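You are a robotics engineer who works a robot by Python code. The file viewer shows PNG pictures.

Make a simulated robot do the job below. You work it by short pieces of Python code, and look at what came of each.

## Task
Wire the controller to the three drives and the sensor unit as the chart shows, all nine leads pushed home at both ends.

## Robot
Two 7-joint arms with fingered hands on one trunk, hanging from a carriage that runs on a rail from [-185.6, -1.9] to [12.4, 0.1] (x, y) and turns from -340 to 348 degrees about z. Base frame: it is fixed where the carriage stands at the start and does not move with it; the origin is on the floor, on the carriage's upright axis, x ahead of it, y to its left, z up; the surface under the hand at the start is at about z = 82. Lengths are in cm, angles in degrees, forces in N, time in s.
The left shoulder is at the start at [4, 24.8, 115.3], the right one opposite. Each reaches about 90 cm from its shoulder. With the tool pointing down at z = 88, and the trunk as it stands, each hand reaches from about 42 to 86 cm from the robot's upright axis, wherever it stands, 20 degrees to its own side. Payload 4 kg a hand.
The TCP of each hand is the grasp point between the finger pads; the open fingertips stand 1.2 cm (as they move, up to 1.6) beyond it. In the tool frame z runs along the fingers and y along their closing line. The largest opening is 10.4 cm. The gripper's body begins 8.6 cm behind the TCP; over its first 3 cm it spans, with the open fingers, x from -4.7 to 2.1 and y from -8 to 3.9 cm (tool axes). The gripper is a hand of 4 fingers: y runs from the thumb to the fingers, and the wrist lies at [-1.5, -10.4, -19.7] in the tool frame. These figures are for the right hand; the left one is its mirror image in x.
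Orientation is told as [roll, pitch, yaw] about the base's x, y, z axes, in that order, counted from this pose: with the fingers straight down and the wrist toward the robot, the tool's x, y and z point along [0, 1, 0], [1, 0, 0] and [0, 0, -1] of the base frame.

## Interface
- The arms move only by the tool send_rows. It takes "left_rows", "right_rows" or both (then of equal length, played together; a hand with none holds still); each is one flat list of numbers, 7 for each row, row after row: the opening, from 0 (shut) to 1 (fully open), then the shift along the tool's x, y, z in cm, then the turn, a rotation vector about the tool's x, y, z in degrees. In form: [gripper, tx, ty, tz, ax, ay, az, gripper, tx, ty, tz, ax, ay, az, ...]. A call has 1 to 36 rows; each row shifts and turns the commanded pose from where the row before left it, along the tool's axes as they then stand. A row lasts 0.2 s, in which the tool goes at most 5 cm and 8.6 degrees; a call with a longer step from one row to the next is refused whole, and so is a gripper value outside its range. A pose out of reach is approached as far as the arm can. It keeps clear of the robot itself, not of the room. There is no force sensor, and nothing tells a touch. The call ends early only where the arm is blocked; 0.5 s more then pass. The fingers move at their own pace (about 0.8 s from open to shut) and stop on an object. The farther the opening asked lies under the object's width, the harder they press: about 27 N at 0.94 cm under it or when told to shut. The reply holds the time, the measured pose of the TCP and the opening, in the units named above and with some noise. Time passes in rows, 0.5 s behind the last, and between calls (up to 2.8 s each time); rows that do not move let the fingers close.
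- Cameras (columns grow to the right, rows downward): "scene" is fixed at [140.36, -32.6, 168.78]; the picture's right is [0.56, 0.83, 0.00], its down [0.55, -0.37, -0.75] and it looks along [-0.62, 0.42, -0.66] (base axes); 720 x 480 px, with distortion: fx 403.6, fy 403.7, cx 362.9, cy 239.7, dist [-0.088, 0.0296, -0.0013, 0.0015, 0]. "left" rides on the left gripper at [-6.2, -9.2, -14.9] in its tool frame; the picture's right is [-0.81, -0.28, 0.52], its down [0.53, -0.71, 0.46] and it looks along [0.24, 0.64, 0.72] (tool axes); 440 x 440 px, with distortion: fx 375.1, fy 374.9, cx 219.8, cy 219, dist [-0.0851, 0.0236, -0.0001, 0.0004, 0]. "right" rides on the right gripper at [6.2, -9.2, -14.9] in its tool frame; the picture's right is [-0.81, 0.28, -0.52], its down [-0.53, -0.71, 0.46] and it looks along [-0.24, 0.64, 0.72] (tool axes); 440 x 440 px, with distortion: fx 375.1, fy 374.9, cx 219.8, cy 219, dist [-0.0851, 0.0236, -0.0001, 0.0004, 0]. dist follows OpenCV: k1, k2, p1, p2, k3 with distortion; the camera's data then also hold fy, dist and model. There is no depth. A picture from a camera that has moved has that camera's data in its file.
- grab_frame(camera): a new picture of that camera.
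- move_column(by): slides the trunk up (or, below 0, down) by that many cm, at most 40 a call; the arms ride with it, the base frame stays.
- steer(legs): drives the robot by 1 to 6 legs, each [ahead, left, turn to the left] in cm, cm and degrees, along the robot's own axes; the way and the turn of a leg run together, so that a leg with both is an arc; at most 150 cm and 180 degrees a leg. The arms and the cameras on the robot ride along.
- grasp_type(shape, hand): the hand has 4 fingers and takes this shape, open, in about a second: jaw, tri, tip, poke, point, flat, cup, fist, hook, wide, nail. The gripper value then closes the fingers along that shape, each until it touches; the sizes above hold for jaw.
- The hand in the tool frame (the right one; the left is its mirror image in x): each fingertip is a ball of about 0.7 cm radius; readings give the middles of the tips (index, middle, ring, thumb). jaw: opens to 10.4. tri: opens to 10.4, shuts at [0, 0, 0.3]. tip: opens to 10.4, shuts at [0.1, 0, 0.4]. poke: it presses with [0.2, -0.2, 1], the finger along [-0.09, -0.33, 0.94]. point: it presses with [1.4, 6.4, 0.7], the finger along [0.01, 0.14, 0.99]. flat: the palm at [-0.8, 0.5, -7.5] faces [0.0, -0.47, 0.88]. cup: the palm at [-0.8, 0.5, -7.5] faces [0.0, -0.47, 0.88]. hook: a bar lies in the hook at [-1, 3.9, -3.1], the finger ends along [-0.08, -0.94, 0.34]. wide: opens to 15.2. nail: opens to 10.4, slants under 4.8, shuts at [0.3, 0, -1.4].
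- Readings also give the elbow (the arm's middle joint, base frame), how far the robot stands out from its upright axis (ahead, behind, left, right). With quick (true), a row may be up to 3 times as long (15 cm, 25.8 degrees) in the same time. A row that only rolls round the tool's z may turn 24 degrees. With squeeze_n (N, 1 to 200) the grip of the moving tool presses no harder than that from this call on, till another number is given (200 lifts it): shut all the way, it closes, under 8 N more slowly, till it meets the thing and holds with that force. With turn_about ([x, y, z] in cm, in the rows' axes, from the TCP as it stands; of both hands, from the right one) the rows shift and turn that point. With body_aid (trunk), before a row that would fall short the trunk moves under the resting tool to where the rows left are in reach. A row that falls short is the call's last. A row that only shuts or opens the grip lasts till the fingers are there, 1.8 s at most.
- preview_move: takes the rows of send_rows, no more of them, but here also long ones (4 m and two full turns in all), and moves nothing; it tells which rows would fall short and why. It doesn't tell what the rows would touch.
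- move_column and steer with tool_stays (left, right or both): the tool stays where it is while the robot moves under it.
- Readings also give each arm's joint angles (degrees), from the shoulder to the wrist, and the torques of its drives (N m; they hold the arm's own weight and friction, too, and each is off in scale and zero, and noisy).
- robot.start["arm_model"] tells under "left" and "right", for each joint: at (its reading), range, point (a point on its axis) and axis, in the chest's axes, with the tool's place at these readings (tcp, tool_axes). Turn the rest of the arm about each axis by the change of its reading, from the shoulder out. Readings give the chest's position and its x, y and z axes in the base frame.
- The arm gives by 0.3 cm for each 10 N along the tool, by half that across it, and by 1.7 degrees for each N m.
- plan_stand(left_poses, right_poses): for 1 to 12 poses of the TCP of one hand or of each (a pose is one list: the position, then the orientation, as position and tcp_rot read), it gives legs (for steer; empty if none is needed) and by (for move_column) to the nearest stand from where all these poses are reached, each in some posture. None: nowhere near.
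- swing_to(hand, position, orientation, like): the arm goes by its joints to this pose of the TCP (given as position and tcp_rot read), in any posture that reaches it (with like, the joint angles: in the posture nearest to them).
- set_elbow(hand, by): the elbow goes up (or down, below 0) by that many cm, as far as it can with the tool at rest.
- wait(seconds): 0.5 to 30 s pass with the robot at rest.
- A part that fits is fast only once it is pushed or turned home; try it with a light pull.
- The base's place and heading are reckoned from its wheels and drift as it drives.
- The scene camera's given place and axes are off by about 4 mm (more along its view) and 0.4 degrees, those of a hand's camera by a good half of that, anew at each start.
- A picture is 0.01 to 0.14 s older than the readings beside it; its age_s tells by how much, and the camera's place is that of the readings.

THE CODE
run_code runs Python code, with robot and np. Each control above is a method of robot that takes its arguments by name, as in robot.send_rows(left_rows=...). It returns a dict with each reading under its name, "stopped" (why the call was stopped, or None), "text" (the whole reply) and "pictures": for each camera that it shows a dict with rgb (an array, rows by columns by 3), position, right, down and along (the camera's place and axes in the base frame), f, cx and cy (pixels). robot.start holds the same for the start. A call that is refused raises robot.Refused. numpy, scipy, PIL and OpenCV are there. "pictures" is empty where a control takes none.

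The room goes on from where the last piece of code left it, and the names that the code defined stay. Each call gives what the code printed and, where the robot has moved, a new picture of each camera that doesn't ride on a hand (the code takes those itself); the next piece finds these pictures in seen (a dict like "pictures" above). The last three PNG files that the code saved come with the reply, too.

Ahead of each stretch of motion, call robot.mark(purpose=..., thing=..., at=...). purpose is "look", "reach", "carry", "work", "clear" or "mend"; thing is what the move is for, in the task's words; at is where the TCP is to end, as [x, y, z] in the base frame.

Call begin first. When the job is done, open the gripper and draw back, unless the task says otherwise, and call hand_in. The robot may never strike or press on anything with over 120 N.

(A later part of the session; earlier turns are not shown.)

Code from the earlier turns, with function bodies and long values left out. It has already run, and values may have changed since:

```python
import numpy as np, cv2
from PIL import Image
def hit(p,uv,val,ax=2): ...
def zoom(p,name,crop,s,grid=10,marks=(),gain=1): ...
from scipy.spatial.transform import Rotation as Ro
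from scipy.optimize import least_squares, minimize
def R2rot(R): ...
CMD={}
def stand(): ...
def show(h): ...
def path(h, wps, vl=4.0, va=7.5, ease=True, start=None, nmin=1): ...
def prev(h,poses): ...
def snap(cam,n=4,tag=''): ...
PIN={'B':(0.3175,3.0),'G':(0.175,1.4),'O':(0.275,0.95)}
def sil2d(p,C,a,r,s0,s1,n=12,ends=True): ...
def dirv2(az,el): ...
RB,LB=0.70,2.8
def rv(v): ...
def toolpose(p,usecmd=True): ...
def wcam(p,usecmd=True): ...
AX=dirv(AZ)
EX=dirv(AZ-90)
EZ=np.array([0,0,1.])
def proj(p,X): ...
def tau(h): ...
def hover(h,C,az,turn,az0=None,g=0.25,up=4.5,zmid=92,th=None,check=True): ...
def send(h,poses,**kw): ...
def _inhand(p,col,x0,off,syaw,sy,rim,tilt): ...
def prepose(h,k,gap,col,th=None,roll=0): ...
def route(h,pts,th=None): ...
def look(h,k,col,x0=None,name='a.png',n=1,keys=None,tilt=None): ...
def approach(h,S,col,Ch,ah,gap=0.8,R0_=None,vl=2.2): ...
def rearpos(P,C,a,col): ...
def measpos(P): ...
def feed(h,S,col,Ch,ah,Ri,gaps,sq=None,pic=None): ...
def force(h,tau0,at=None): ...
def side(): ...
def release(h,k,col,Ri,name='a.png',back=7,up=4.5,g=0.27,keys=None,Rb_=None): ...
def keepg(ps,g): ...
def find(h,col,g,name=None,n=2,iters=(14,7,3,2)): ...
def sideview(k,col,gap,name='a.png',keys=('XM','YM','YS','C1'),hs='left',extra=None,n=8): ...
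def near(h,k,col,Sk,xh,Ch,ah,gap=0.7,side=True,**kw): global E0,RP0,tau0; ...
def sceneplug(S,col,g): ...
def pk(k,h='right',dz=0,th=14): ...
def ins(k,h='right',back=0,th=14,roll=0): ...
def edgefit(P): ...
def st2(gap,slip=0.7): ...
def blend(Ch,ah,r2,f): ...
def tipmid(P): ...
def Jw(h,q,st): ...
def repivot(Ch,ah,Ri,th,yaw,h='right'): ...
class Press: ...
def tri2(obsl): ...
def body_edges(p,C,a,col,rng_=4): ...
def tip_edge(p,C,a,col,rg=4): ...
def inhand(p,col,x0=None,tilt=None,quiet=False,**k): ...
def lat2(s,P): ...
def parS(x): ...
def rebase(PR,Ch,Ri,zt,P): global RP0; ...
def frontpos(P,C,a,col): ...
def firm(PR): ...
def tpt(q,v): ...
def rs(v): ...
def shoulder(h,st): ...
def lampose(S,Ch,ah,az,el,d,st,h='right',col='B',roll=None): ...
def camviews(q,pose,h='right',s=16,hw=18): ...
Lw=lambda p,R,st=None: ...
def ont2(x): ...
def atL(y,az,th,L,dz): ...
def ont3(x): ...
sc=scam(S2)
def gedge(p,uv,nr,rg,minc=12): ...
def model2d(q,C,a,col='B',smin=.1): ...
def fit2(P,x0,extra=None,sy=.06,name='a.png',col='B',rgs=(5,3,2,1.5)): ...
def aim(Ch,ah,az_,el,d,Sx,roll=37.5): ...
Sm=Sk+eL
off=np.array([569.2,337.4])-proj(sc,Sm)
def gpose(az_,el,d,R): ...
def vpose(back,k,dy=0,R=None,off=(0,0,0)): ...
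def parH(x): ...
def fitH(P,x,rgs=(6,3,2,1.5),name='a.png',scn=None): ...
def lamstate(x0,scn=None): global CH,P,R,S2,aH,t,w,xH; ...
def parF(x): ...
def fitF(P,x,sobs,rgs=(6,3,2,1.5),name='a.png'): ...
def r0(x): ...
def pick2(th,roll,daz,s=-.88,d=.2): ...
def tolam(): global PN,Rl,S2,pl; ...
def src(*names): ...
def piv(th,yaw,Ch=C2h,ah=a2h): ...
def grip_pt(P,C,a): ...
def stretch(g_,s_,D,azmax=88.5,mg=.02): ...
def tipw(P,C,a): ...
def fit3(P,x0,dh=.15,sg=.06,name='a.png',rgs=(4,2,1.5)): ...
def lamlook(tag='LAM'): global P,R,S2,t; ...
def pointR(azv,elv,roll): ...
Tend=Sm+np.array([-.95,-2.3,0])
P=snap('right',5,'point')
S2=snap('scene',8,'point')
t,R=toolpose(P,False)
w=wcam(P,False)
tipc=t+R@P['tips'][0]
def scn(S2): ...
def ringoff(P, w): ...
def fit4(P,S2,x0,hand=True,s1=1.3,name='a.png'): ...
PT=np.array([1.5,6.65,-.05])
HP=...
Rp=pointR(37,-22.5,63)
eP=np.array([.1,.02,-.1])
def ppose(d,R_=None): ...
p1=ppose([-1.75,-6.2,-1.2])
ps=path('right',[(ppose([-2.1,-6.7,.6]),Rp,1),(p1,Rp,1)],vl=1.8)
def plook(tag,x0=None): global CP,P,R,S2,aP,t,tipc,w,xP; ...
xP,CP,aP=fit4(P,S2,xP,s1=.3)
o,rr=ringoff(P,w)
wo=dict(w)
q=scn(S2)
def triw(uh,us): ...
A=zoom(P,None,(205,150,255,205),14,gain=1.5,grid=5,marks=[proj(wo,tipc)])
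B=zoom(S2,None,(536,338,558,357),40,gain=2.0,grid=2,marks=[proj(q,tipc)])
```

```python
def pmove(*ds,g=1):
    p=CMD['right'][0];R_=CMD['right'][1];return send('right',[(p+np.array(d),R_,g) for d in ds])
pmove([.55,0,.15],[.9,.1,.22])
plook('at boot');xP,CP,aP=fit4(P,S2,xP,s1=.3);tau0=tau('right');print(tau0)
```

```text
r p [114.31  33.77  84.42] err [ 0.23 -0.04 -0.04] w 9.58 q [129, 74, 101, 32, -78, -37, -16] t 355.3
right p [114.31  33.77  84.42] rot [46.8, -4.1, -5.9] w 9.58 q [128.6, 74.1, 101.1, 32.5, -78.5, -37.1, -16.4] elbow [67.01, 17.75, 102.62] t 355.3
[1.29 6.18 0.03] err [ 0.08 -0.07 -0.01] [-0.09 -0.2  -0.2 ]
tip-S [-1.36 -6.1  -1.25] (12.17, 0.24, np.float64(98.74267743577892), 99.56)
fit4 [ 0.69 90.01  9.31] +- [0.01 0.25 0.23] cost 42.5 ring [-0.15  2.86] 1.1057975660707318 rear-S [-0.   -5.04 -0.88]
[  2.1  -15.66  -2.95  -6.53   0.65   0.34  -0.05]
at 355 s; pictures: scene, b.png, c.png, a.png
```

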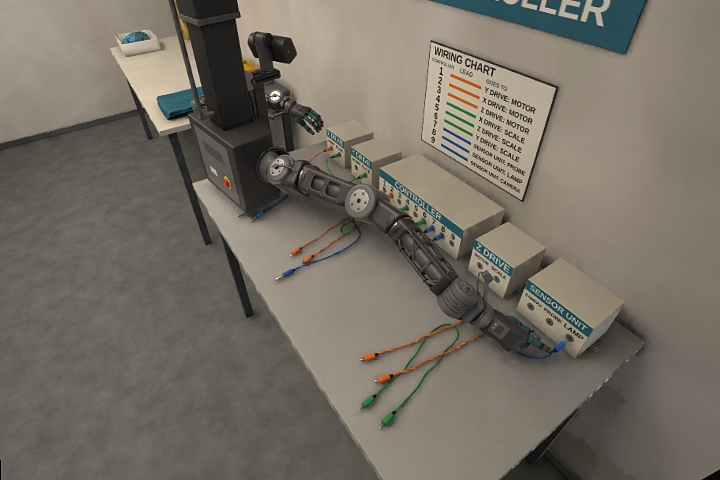

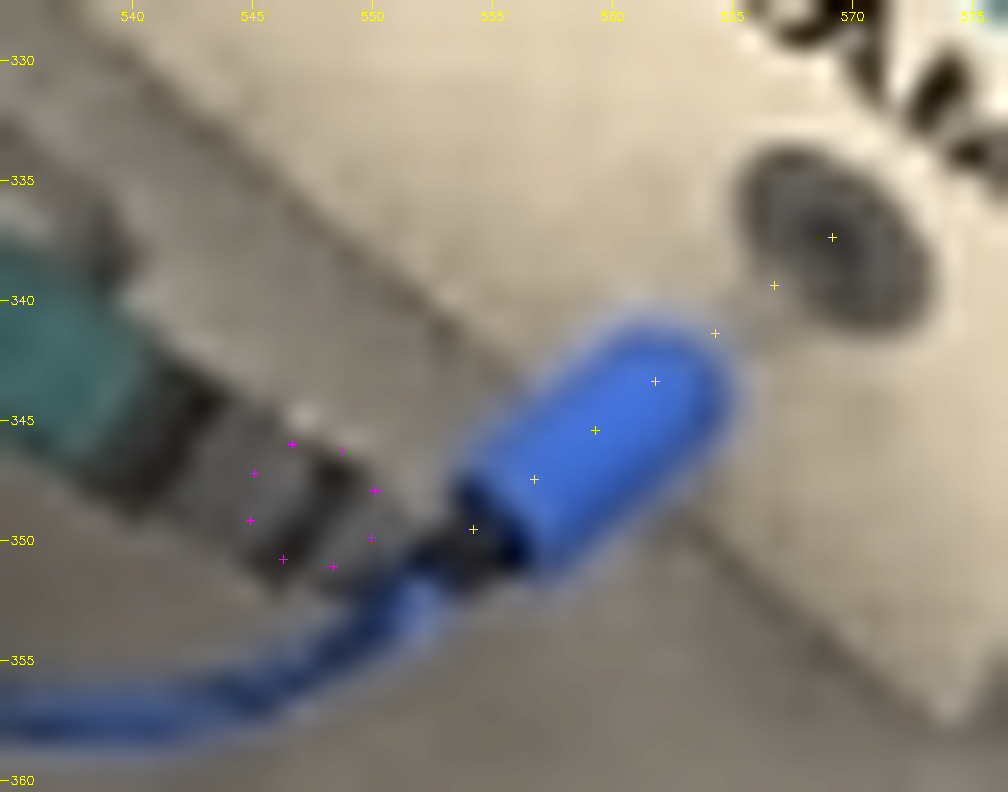

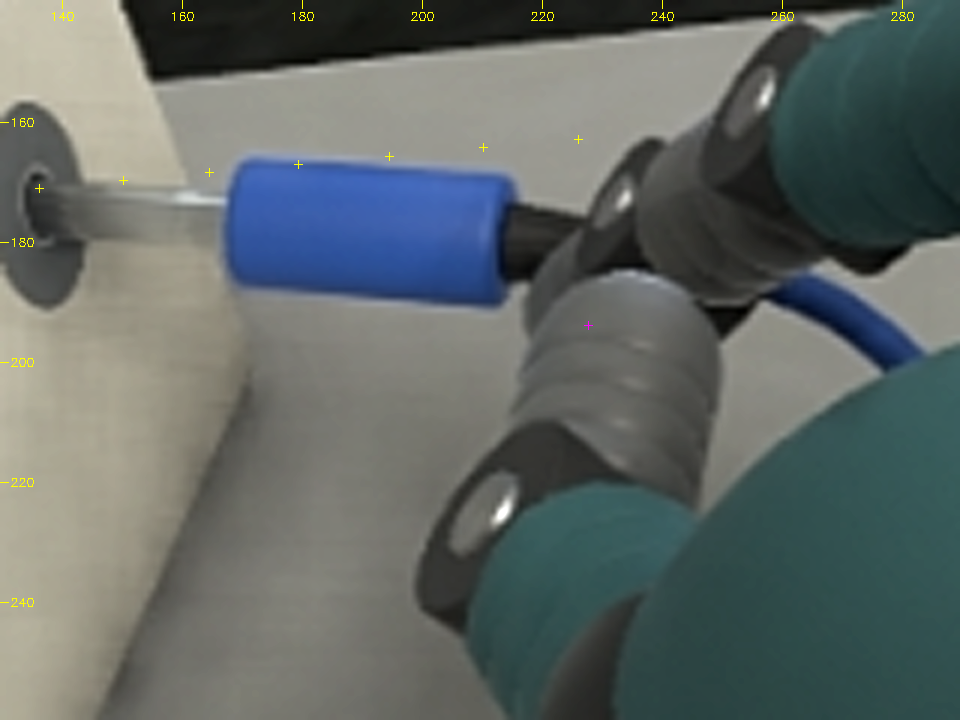

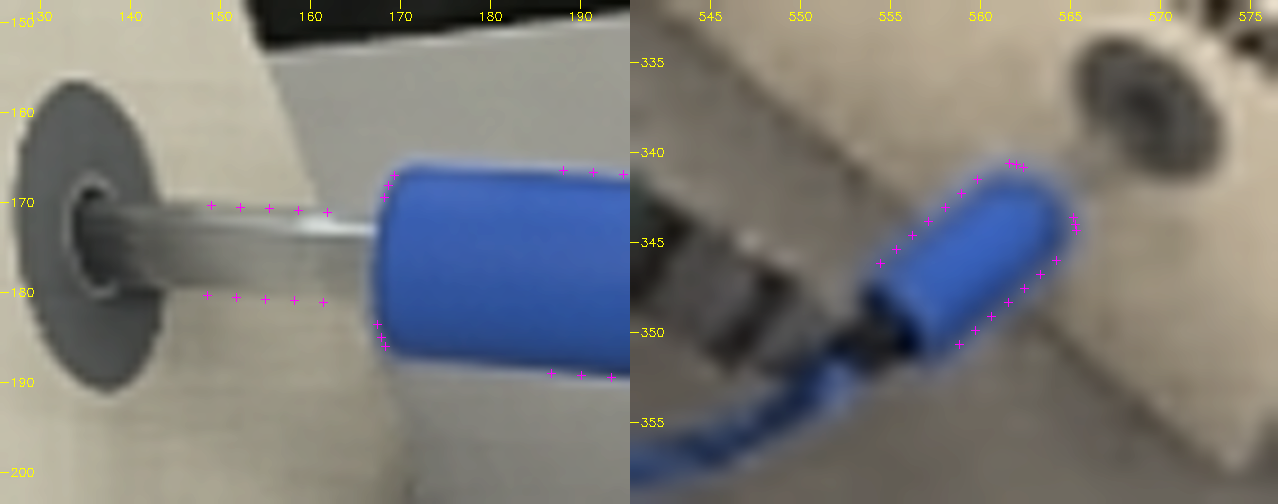

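```python
robot.mark(purpose='work',thing='blue lead 8, push plug home in SENSOR UNIT LAMP',at=(CMD['right'][0]+[0,3,.9]).tolist())
pmove([.03,.45,.1],[.03,.85,.28])
plook('push1');xP,CP,aP=fit4(P,S2,xP,s1=.3);force('right',tau0,at=PT)
```

```text
r p [114.24  34.57  84.6 ] err [ 0.13 -0.09 -0.14] w 9.58 q [127, 74, 102, 32, -80, -36, -15] t 356.3
right p [114.24  34.57  84.6 ] rot [46.9, -4.1, -6.2] w 9.58 q [127.2, 73.9, 102.5, 31.7, -79.7, -36.2, -14.6] elbow [66.7, 17.73, 102.71] t 356.3
[1.17 6.29 0.04] err [ 0.17 -0.13 -0.12] [-0.07 -0.16 -0.62]
tip-S [-1.12 -5.45 -1.17] (12.0, 0.02, np.float64(98.73135129865358), 99.45)
fit4 [ 0.74 91.97  8.53] +- [0.01 0.26 0.25] cost 35.0 ring [-1.47  2.03] 1.1008195617677035 rear-S [ 0.18 -5.   -0.81]
force [ 0.5 -1.9 -1.1]
at 356 s; pictures: scene, b.png, c.png, a.png
```

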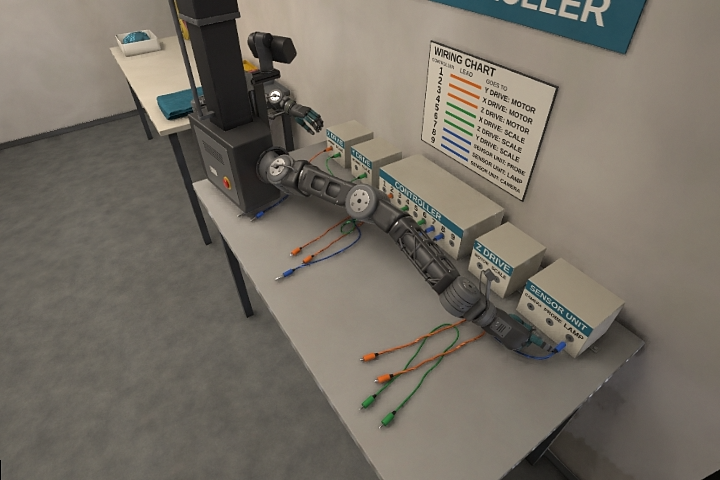

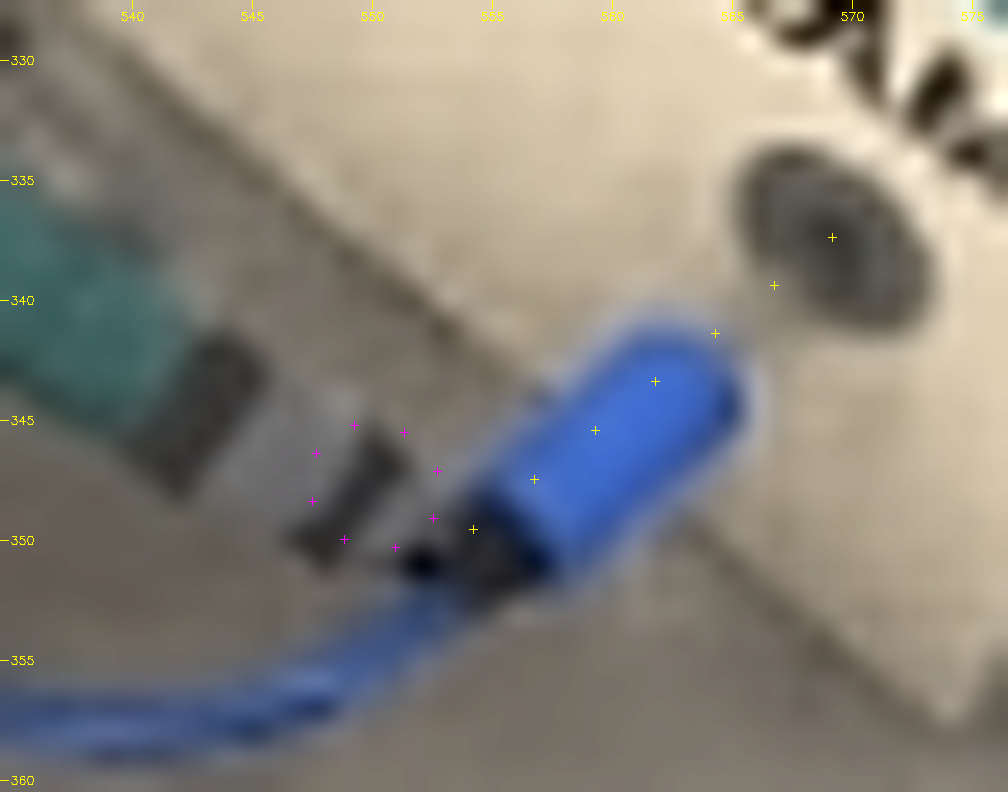

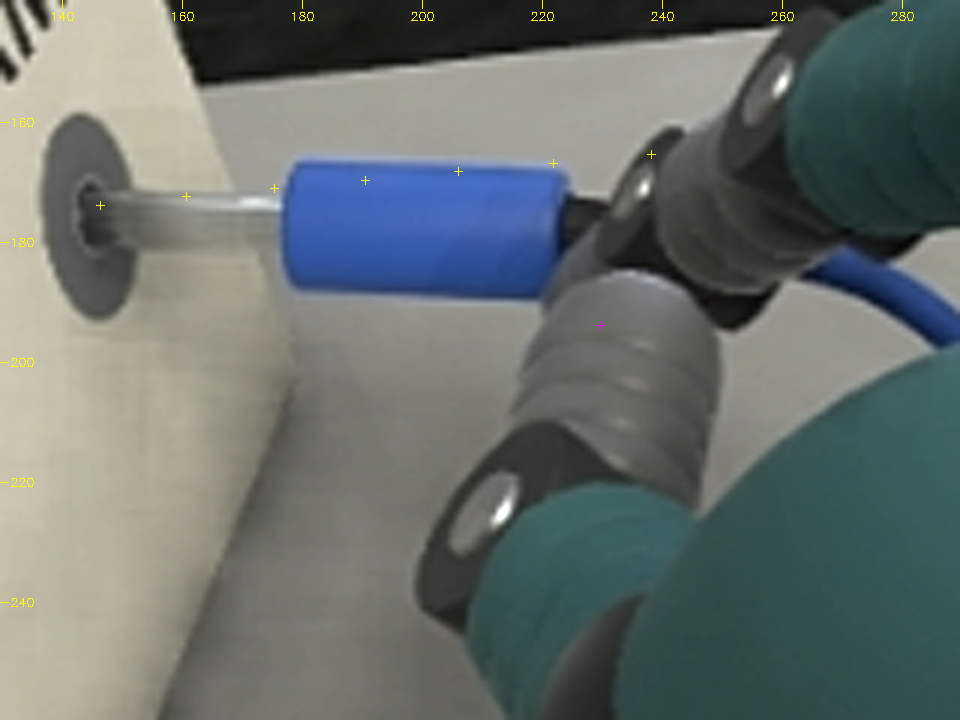

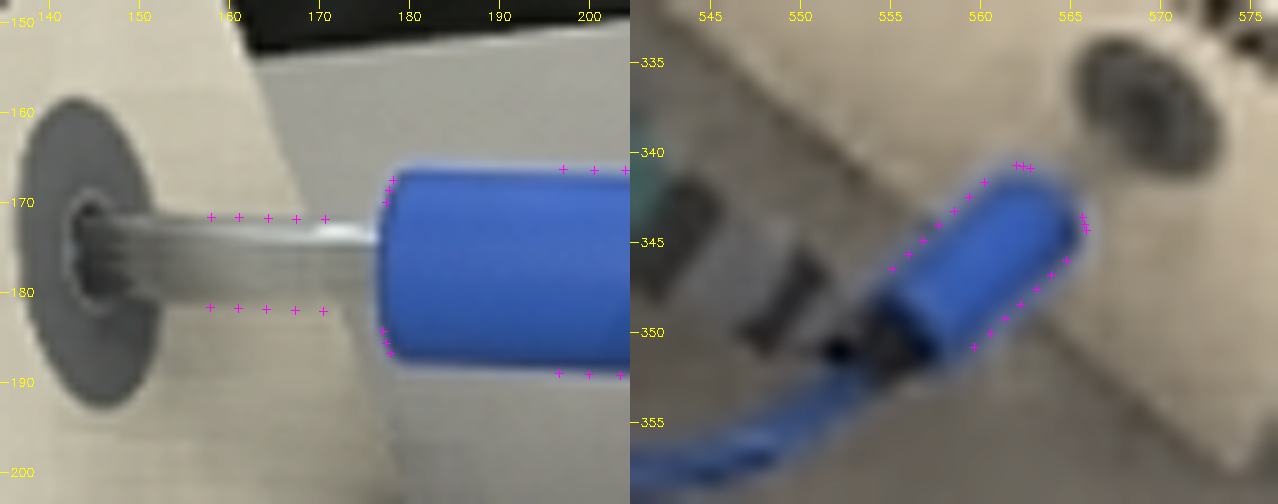

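```python
pmove([-.08,.2,.3],[-.2,.45,.65])
plook('push2');xP,CP,aP=fit4(P,S2,[.9,91,3.5],s1=.3);force('right',tau0,at=PT);print('rel',tipc-(CP-1.4*aP))
```

```text
r p [114.12  34.83  85.19] err [ 0.21 -0.28 -0.2 ] w 0.0 q [128, 72, 101, 34, -79, -36, -15] t 357.1
right p [114.12  34.83  85.19] rot [46.9, -4.0, -6.6] w 0.0 q [127.8, 72.2, 101.2, 33.6, -78.9, -36.3, -14.6] elbow [66.53, 18.54, 103.5] t 357.1
[ 1.24  6.3  -0.01] err [ 0.17 -0.36 -0.22] [-0.07 -0.06 -0.91]
tip-S [-1.32 -5.24 -0.55] (12.0, 0.02, np.float64(98.73701445323755), 99.45)
fit4 [ 1.22 90.48  1.97] +- [0.01 0.31 0.26] cost 40.1 ring [0.78 3.08] 1.095555389447066 rear-S [ 0.04 -4.57 -0.18]
force [ 0.4 -3.7 -1. ] rel [-1.36 -0.67 -0.37]
at 357 s; pictures: scene, b.png, c.png, a.png
```

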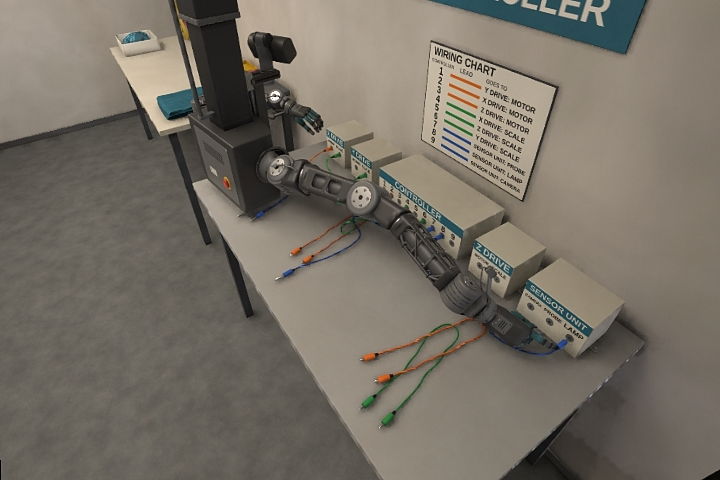

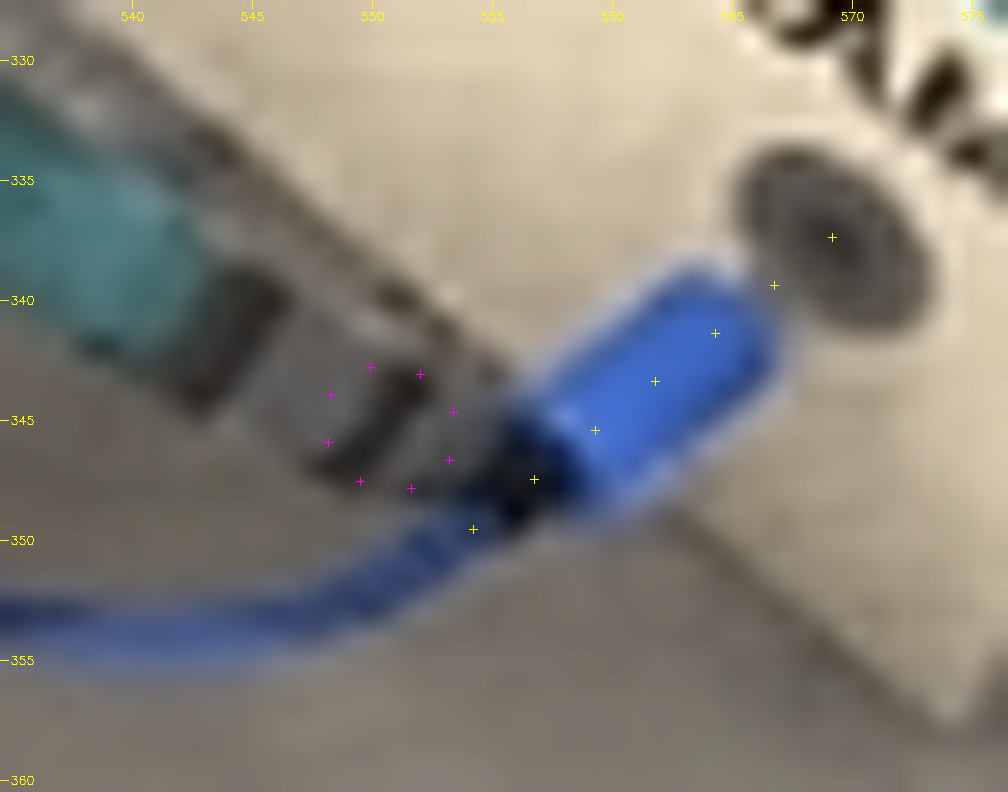

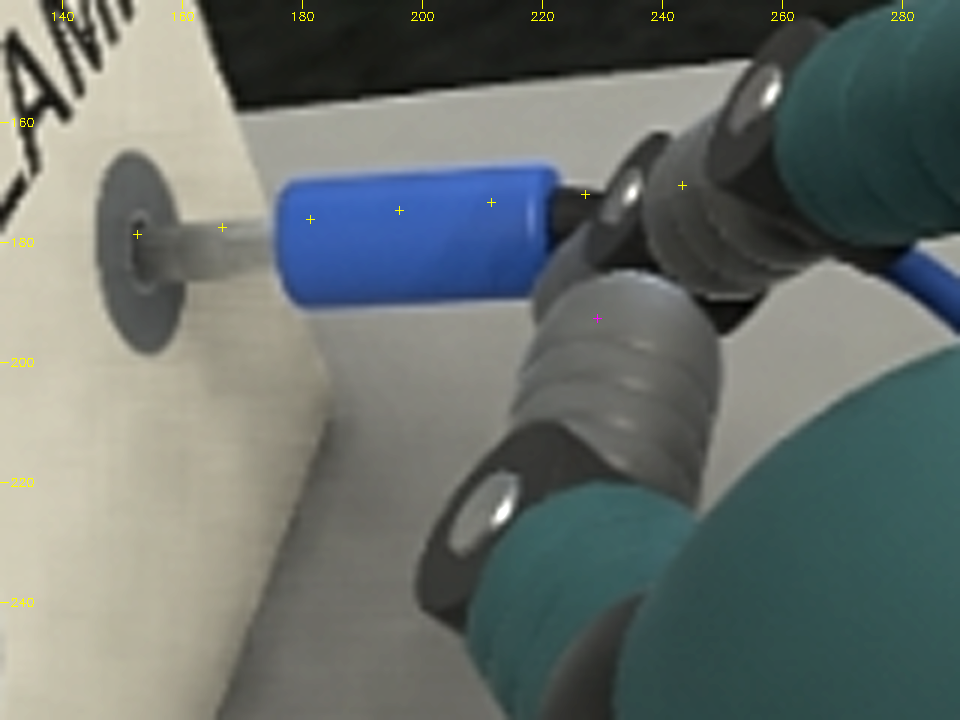

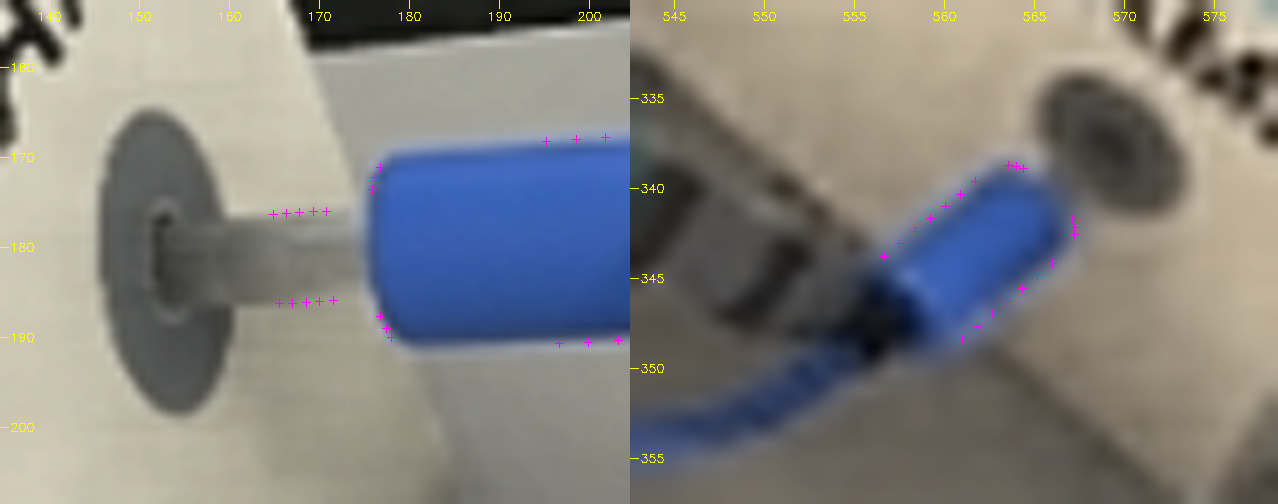

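```python
pmove([-.03,.25,.22],[-.1,.7,.36])
plook('push3');xP,CP,aP=fit4(P,S2,[1.6,90.5,0],s1=.3);force('right',tau0,at=PT);print('rel',tipc-(CP-1.4*aP))
```

```text
r p [114.08  35.4   85.51] err [ 0.27 -0.41 -0.24] w 0.0 q [127, 72, 102, 33, -80, -36, -13] t 358.0
right p [114.08  35.4   85.51] rot [46.8, -4.0, -6.7] w 0.0 q [126.8, 71.7, 101.9, 33.2, -79.6, -35.8, -13.1] elbow [66.53, 18.73, 103.78] t 358.0
[1.4  6.25 0.02] err [ 0.24 -0.43 -0.21] [-0.14 -0.08 -1.08]
tip-S [-1.38 -4.49 -0.08] (12.07, -0.06, np.float64(98.7256879721298), 99.43)
fit4 [ 1.8  89.97 -0.37] +- [0.01 0.3  0.26] cost 30.5 ring [-0.68  1.5 ] 1.097316823103509 rear-S [-0.01 -4.    0.03]
force [ 3.3 -3.1 -2.8] rel [-1.37 -0.49 -0.11]
at 358 s; pictures: scene, b.png, c.png, a.png
```

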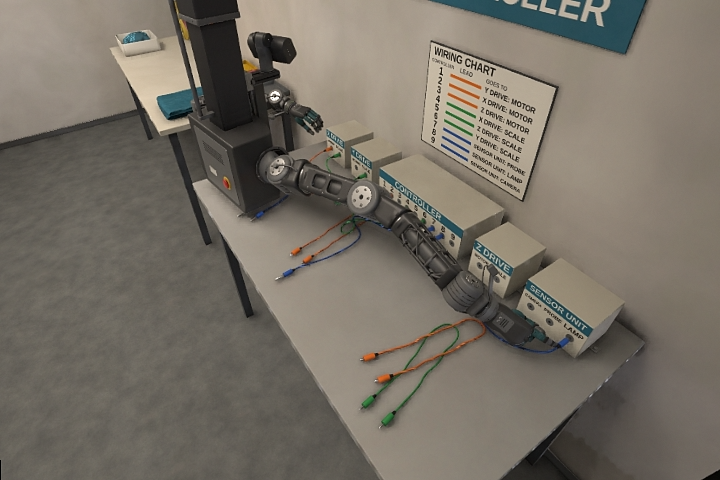

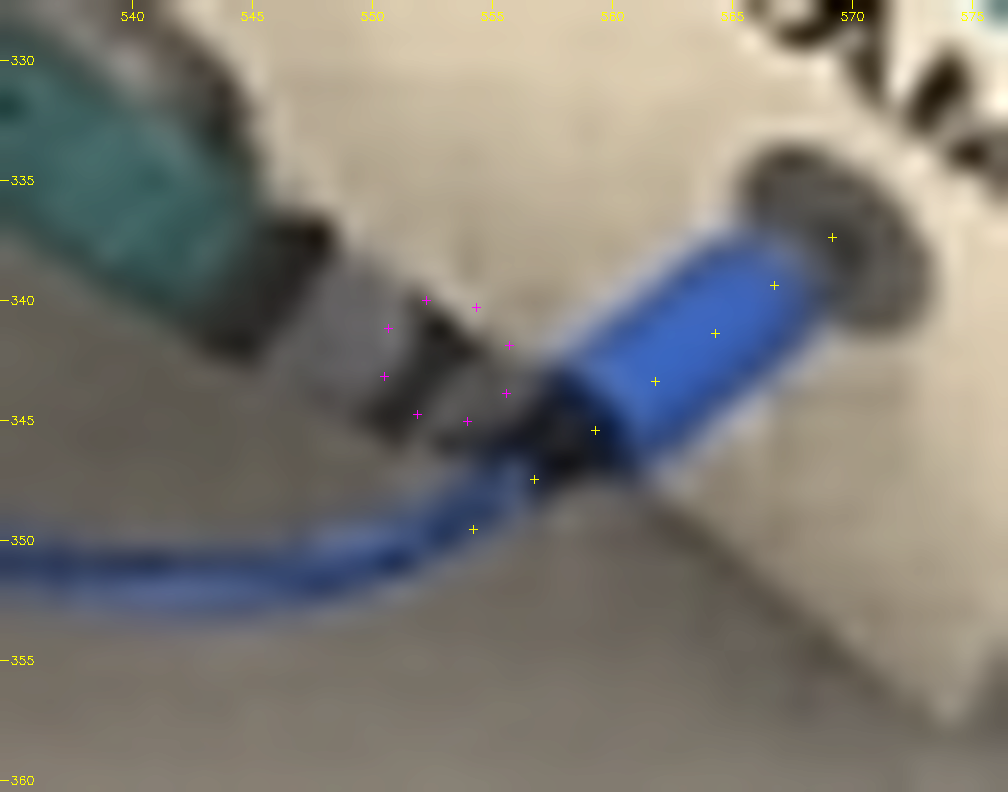

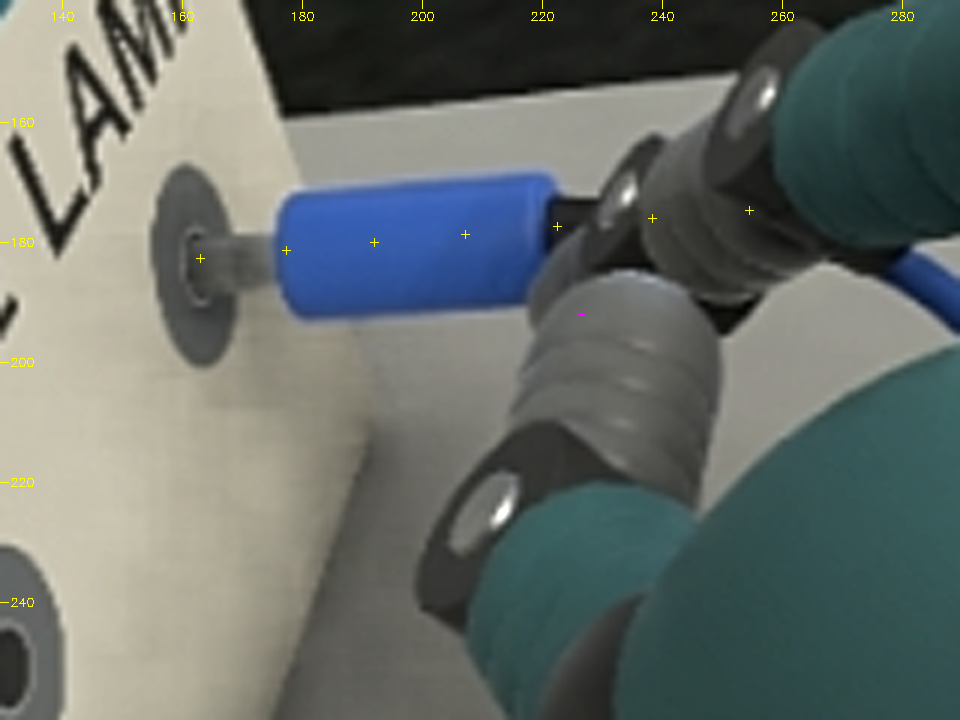

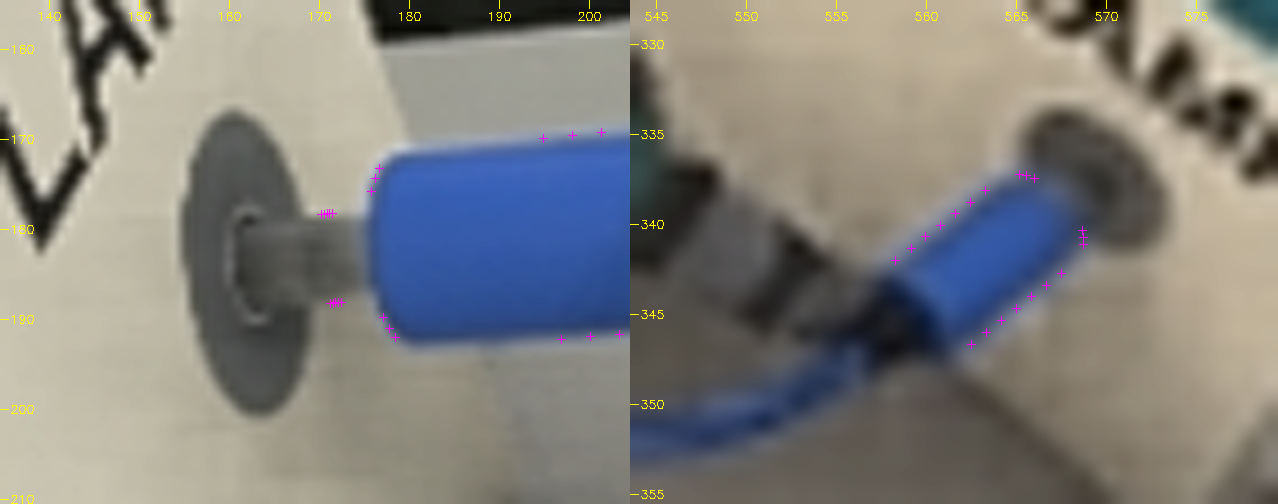

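```python
pmove([-.02,.45,.05],[-.04,.95,.12])
plook('push4');xP,CP,aP=fit4(P,S2,[2.4,90.5,0],s1=.3);force('right',tau0,at=PT);print('rel',tipc-(CP-1.4*aP))
```

```text
r p [114.17  35.81  85.52] err [ 0.4  -0.95 -0.35] w 9.59 q [125, 71, 103, 33, -80, -35, -11] t 358.9
right p [114.17  35.81  85.52] rot [46.8, -4.1, -7.6] w 9.59 q [125.3, 71.3, 103.0, 32.8, -80.4, -34.7, -11.3] elbow [65.99, 18.88, 103.11] t 358.9
[ 1.16  6.41 -0.09] err [ 0.35 -0.89 -0.32] [-0.15 -0.06 -1.87]
tip-S [-1.18 -4.36 -0.16] (12.09, -0.21, np.float64(98.7256879721298), 99.43)
fit4 [ 2.49 92.14  0.51] +- [0.02 0.35 0.32] cost 54.4 ring [0.53 2.46] 1.0979931904677906 rear-S [ 0.16 -3.31 -0.04]
force [ 3.1 -7.6 -2.9] rel [-1.33 -1.05 -0.12]
at 359 s; pictures: scene, b.png, c.png, a.png
```

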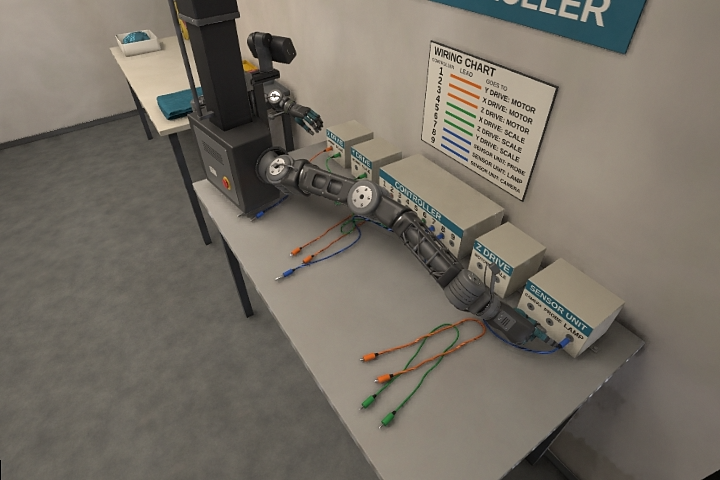

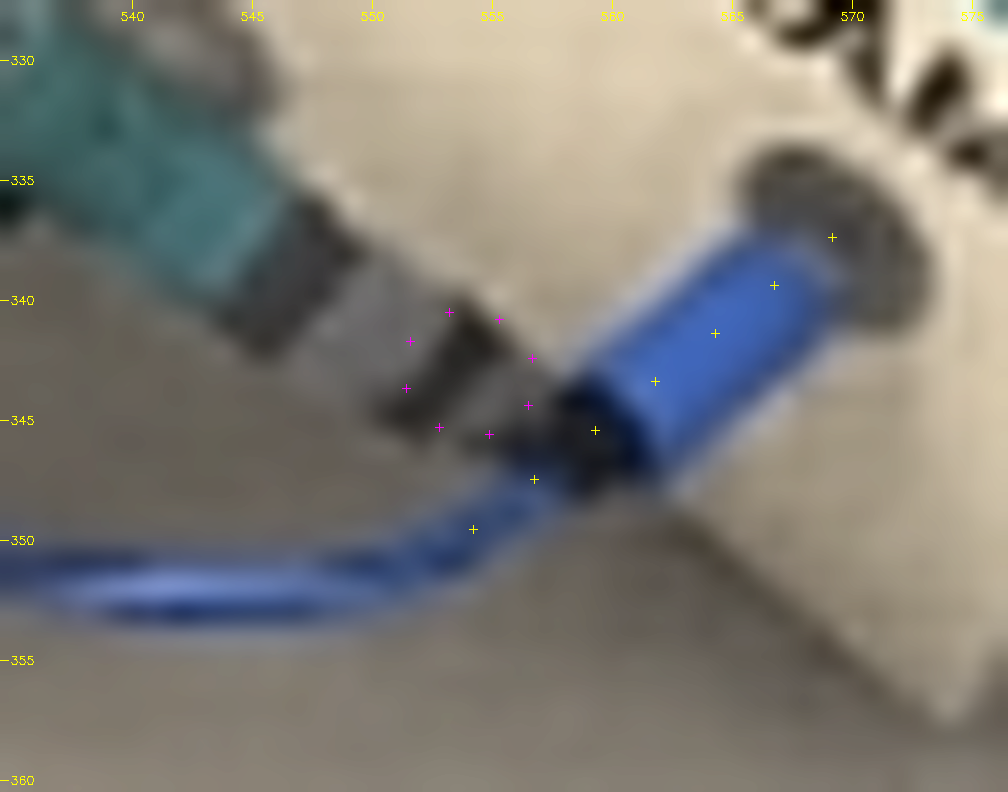

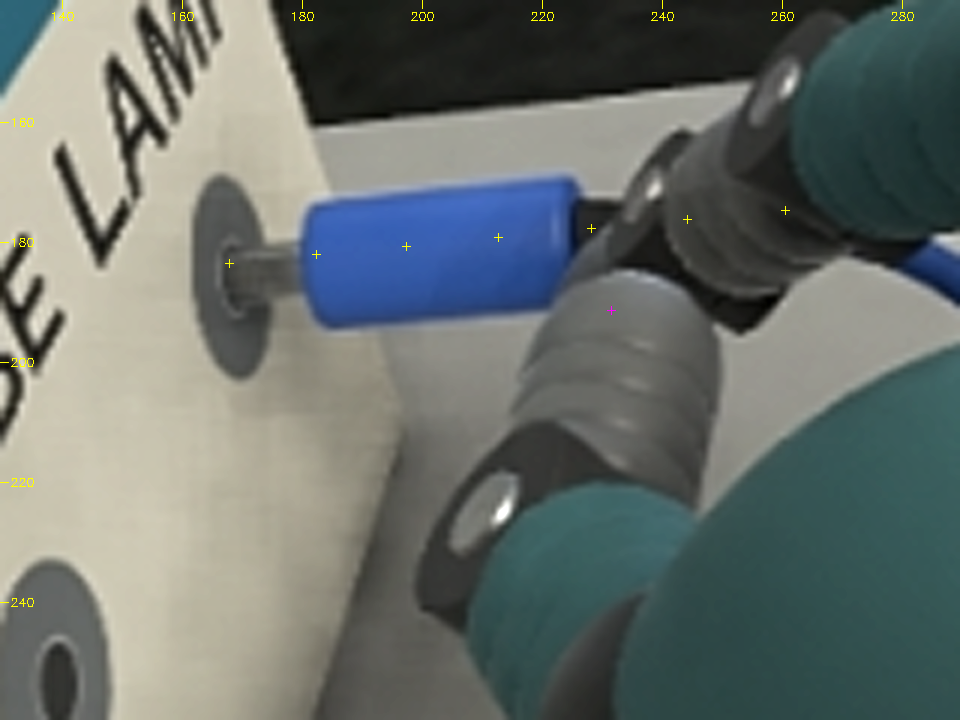

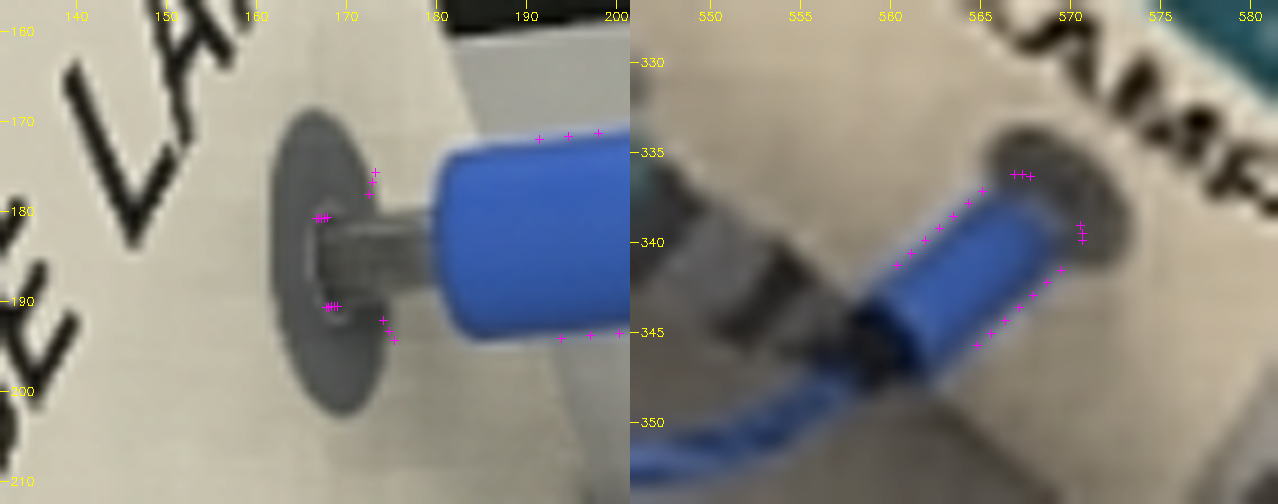

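```python
pmove([-.22,.3,.06],[-.38,.9,.18])
plook('push5');xP,CP,aP=fit4(P,S2,[2.05,91,0],s1=.3);force('right',tau0,at=PT);print('rel',tipc-(CP-1.4*aP))
```

```text
r p [113.87  36.37  85.64] err [ 0.48 -1.29 -0.41] w 0.01 q [125, 70, 103, 34, -80, -34, -11] t 359.8
right p [113.87  36.37  85.64] rot [46.7, -3.8, -7.9] w 0.01 q [125.0, 69.9, 103.4, 34.4, -80.3, -34.2, -11.1] elbow [66.01, 19.75, 103.89] t 359.8
[ 1.28  6.5  -0.08] err [ 0.39 -1.25 -0.37] [-0.23  0.18 -2.26]
tip-S [-1.42 -3.78  0.03] (12.11, -0.24, np.float64(98.7256879721298), 99.43)
fit4 [ 2.54 89.9  -0.14] +- [0.02 0.31 0.31] cost 31.5 ring [0.08 1.66] 1.097043542683267 rear-S [-0.02 -3.26  0.01]
force [ 5.  -9.2 -4. ] rel [-1.4  -0.52  0.02]
at 360 s; pictures: scene, b.png, c.png, a.png
```

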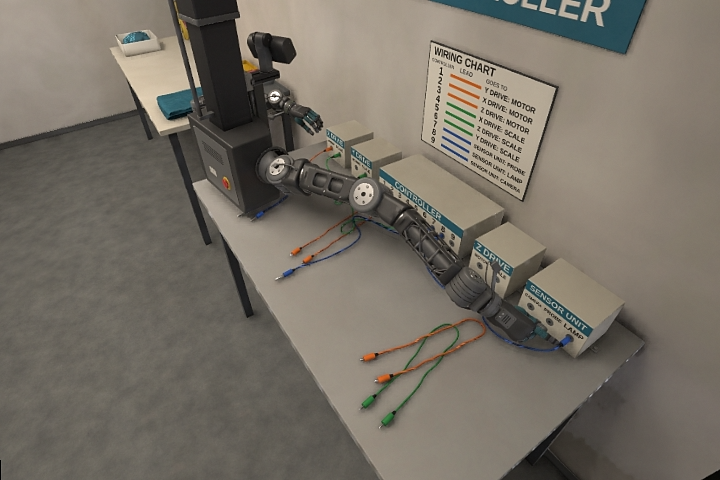

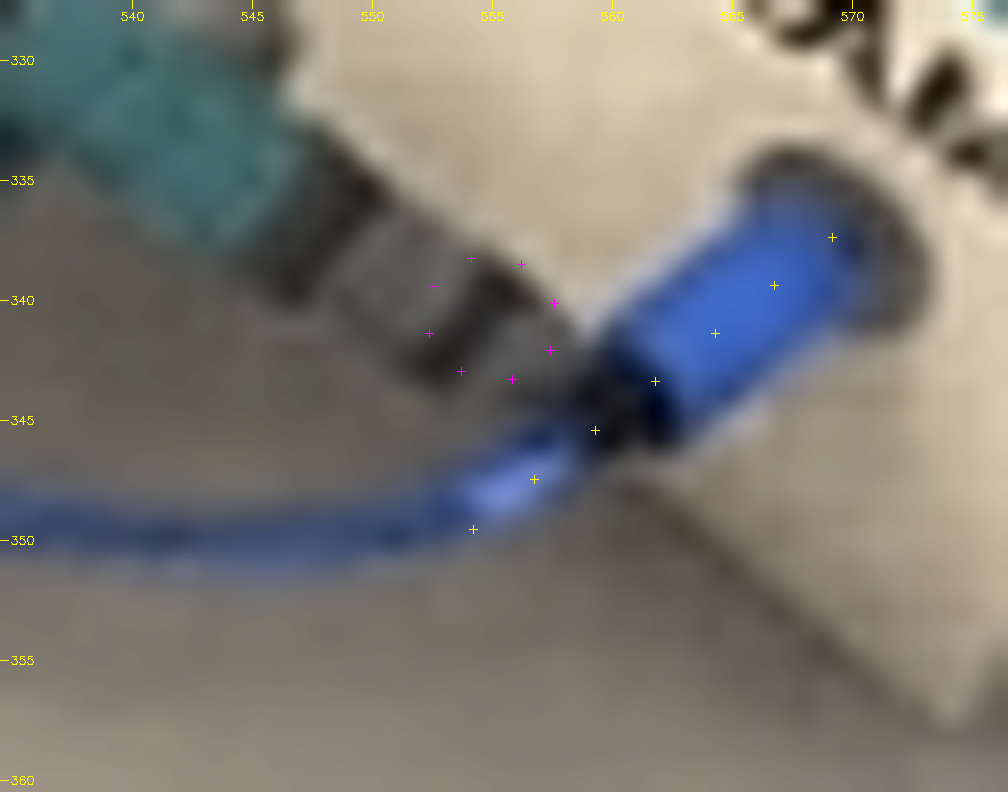

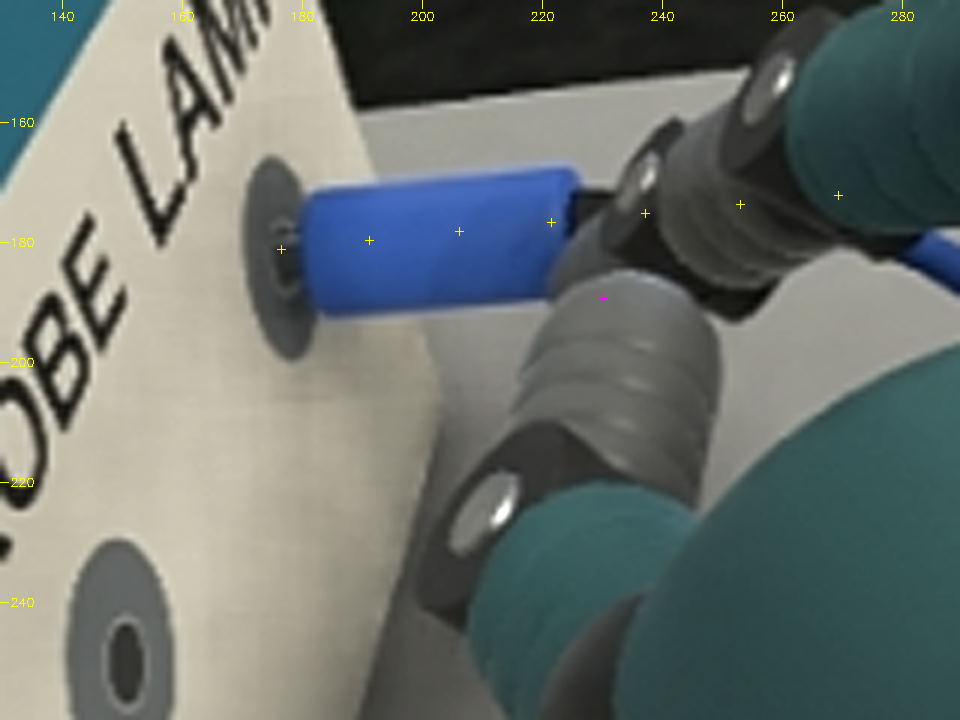

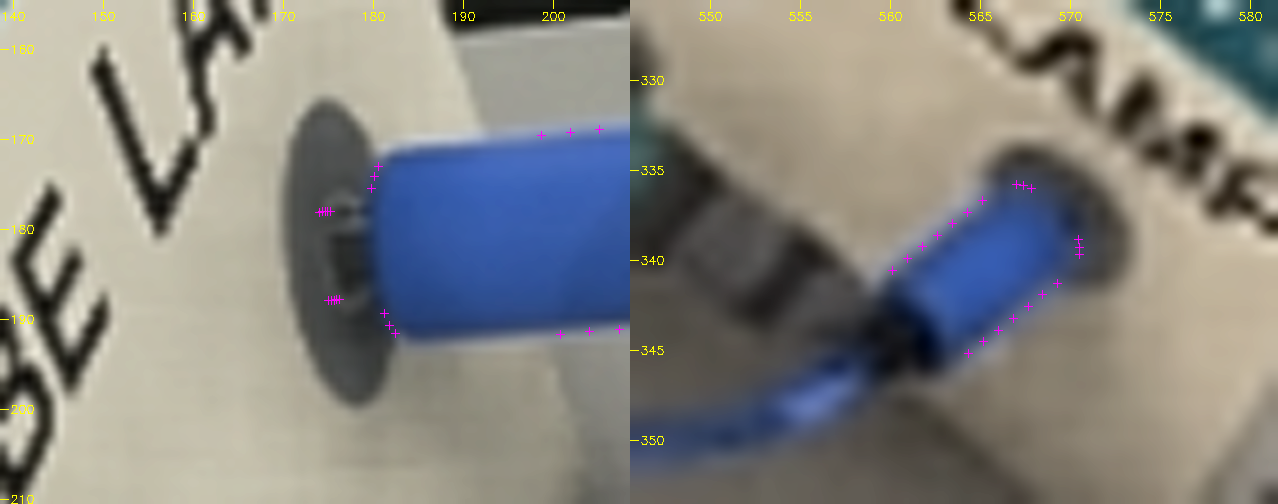

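```python
pmove([-.02,.55,.0],[-.1,1.15,.08])
plook('push6');xP,CP,aP=fit4(P,S2,[2.95,90.5,0],s1=.3);force('right',tau0,at=PT);print('rel',tipc-(CP-1.4*aP))
```

```text
r p [113.96  36.93  85.6 ] err [ 0.67 -1.88 -0.53] w 0.01 q [123, 70, 105, 33, -81, -33, -8] t 360.7
right p [113.96  36.93  85.6 ] rot [46.7, -4.1, -9.1] w 0.01 q [122.8, 69.7, 104.9, 33.2, -81.4, -32.7, -8.3] elbow [65.9, 19.65, 103.4] t 360.7
[ 1.28  6.42 -0.01] err [ 0.68 -1.85 -0.52] [-0.25 -0.03 -3.45]
tip-S [-1.31 -3.3  -0.07] (11.92, -0.33, np.float64(98.70216599860655), 99.4)
fit4 [ 3.23 90.51 -0.12] +- [0.01 0.42 0.4 ] cost 45.5 ring [0.31 2.49] 1.1012245931442255 rear-S [ 0.02 -2.57  0.01]
force [  1.7 -16.9  -2.3] rel [-1.33 -0.72 -0.08]
at 361 s; pictures: scene, b.png, c.png, a.png
```

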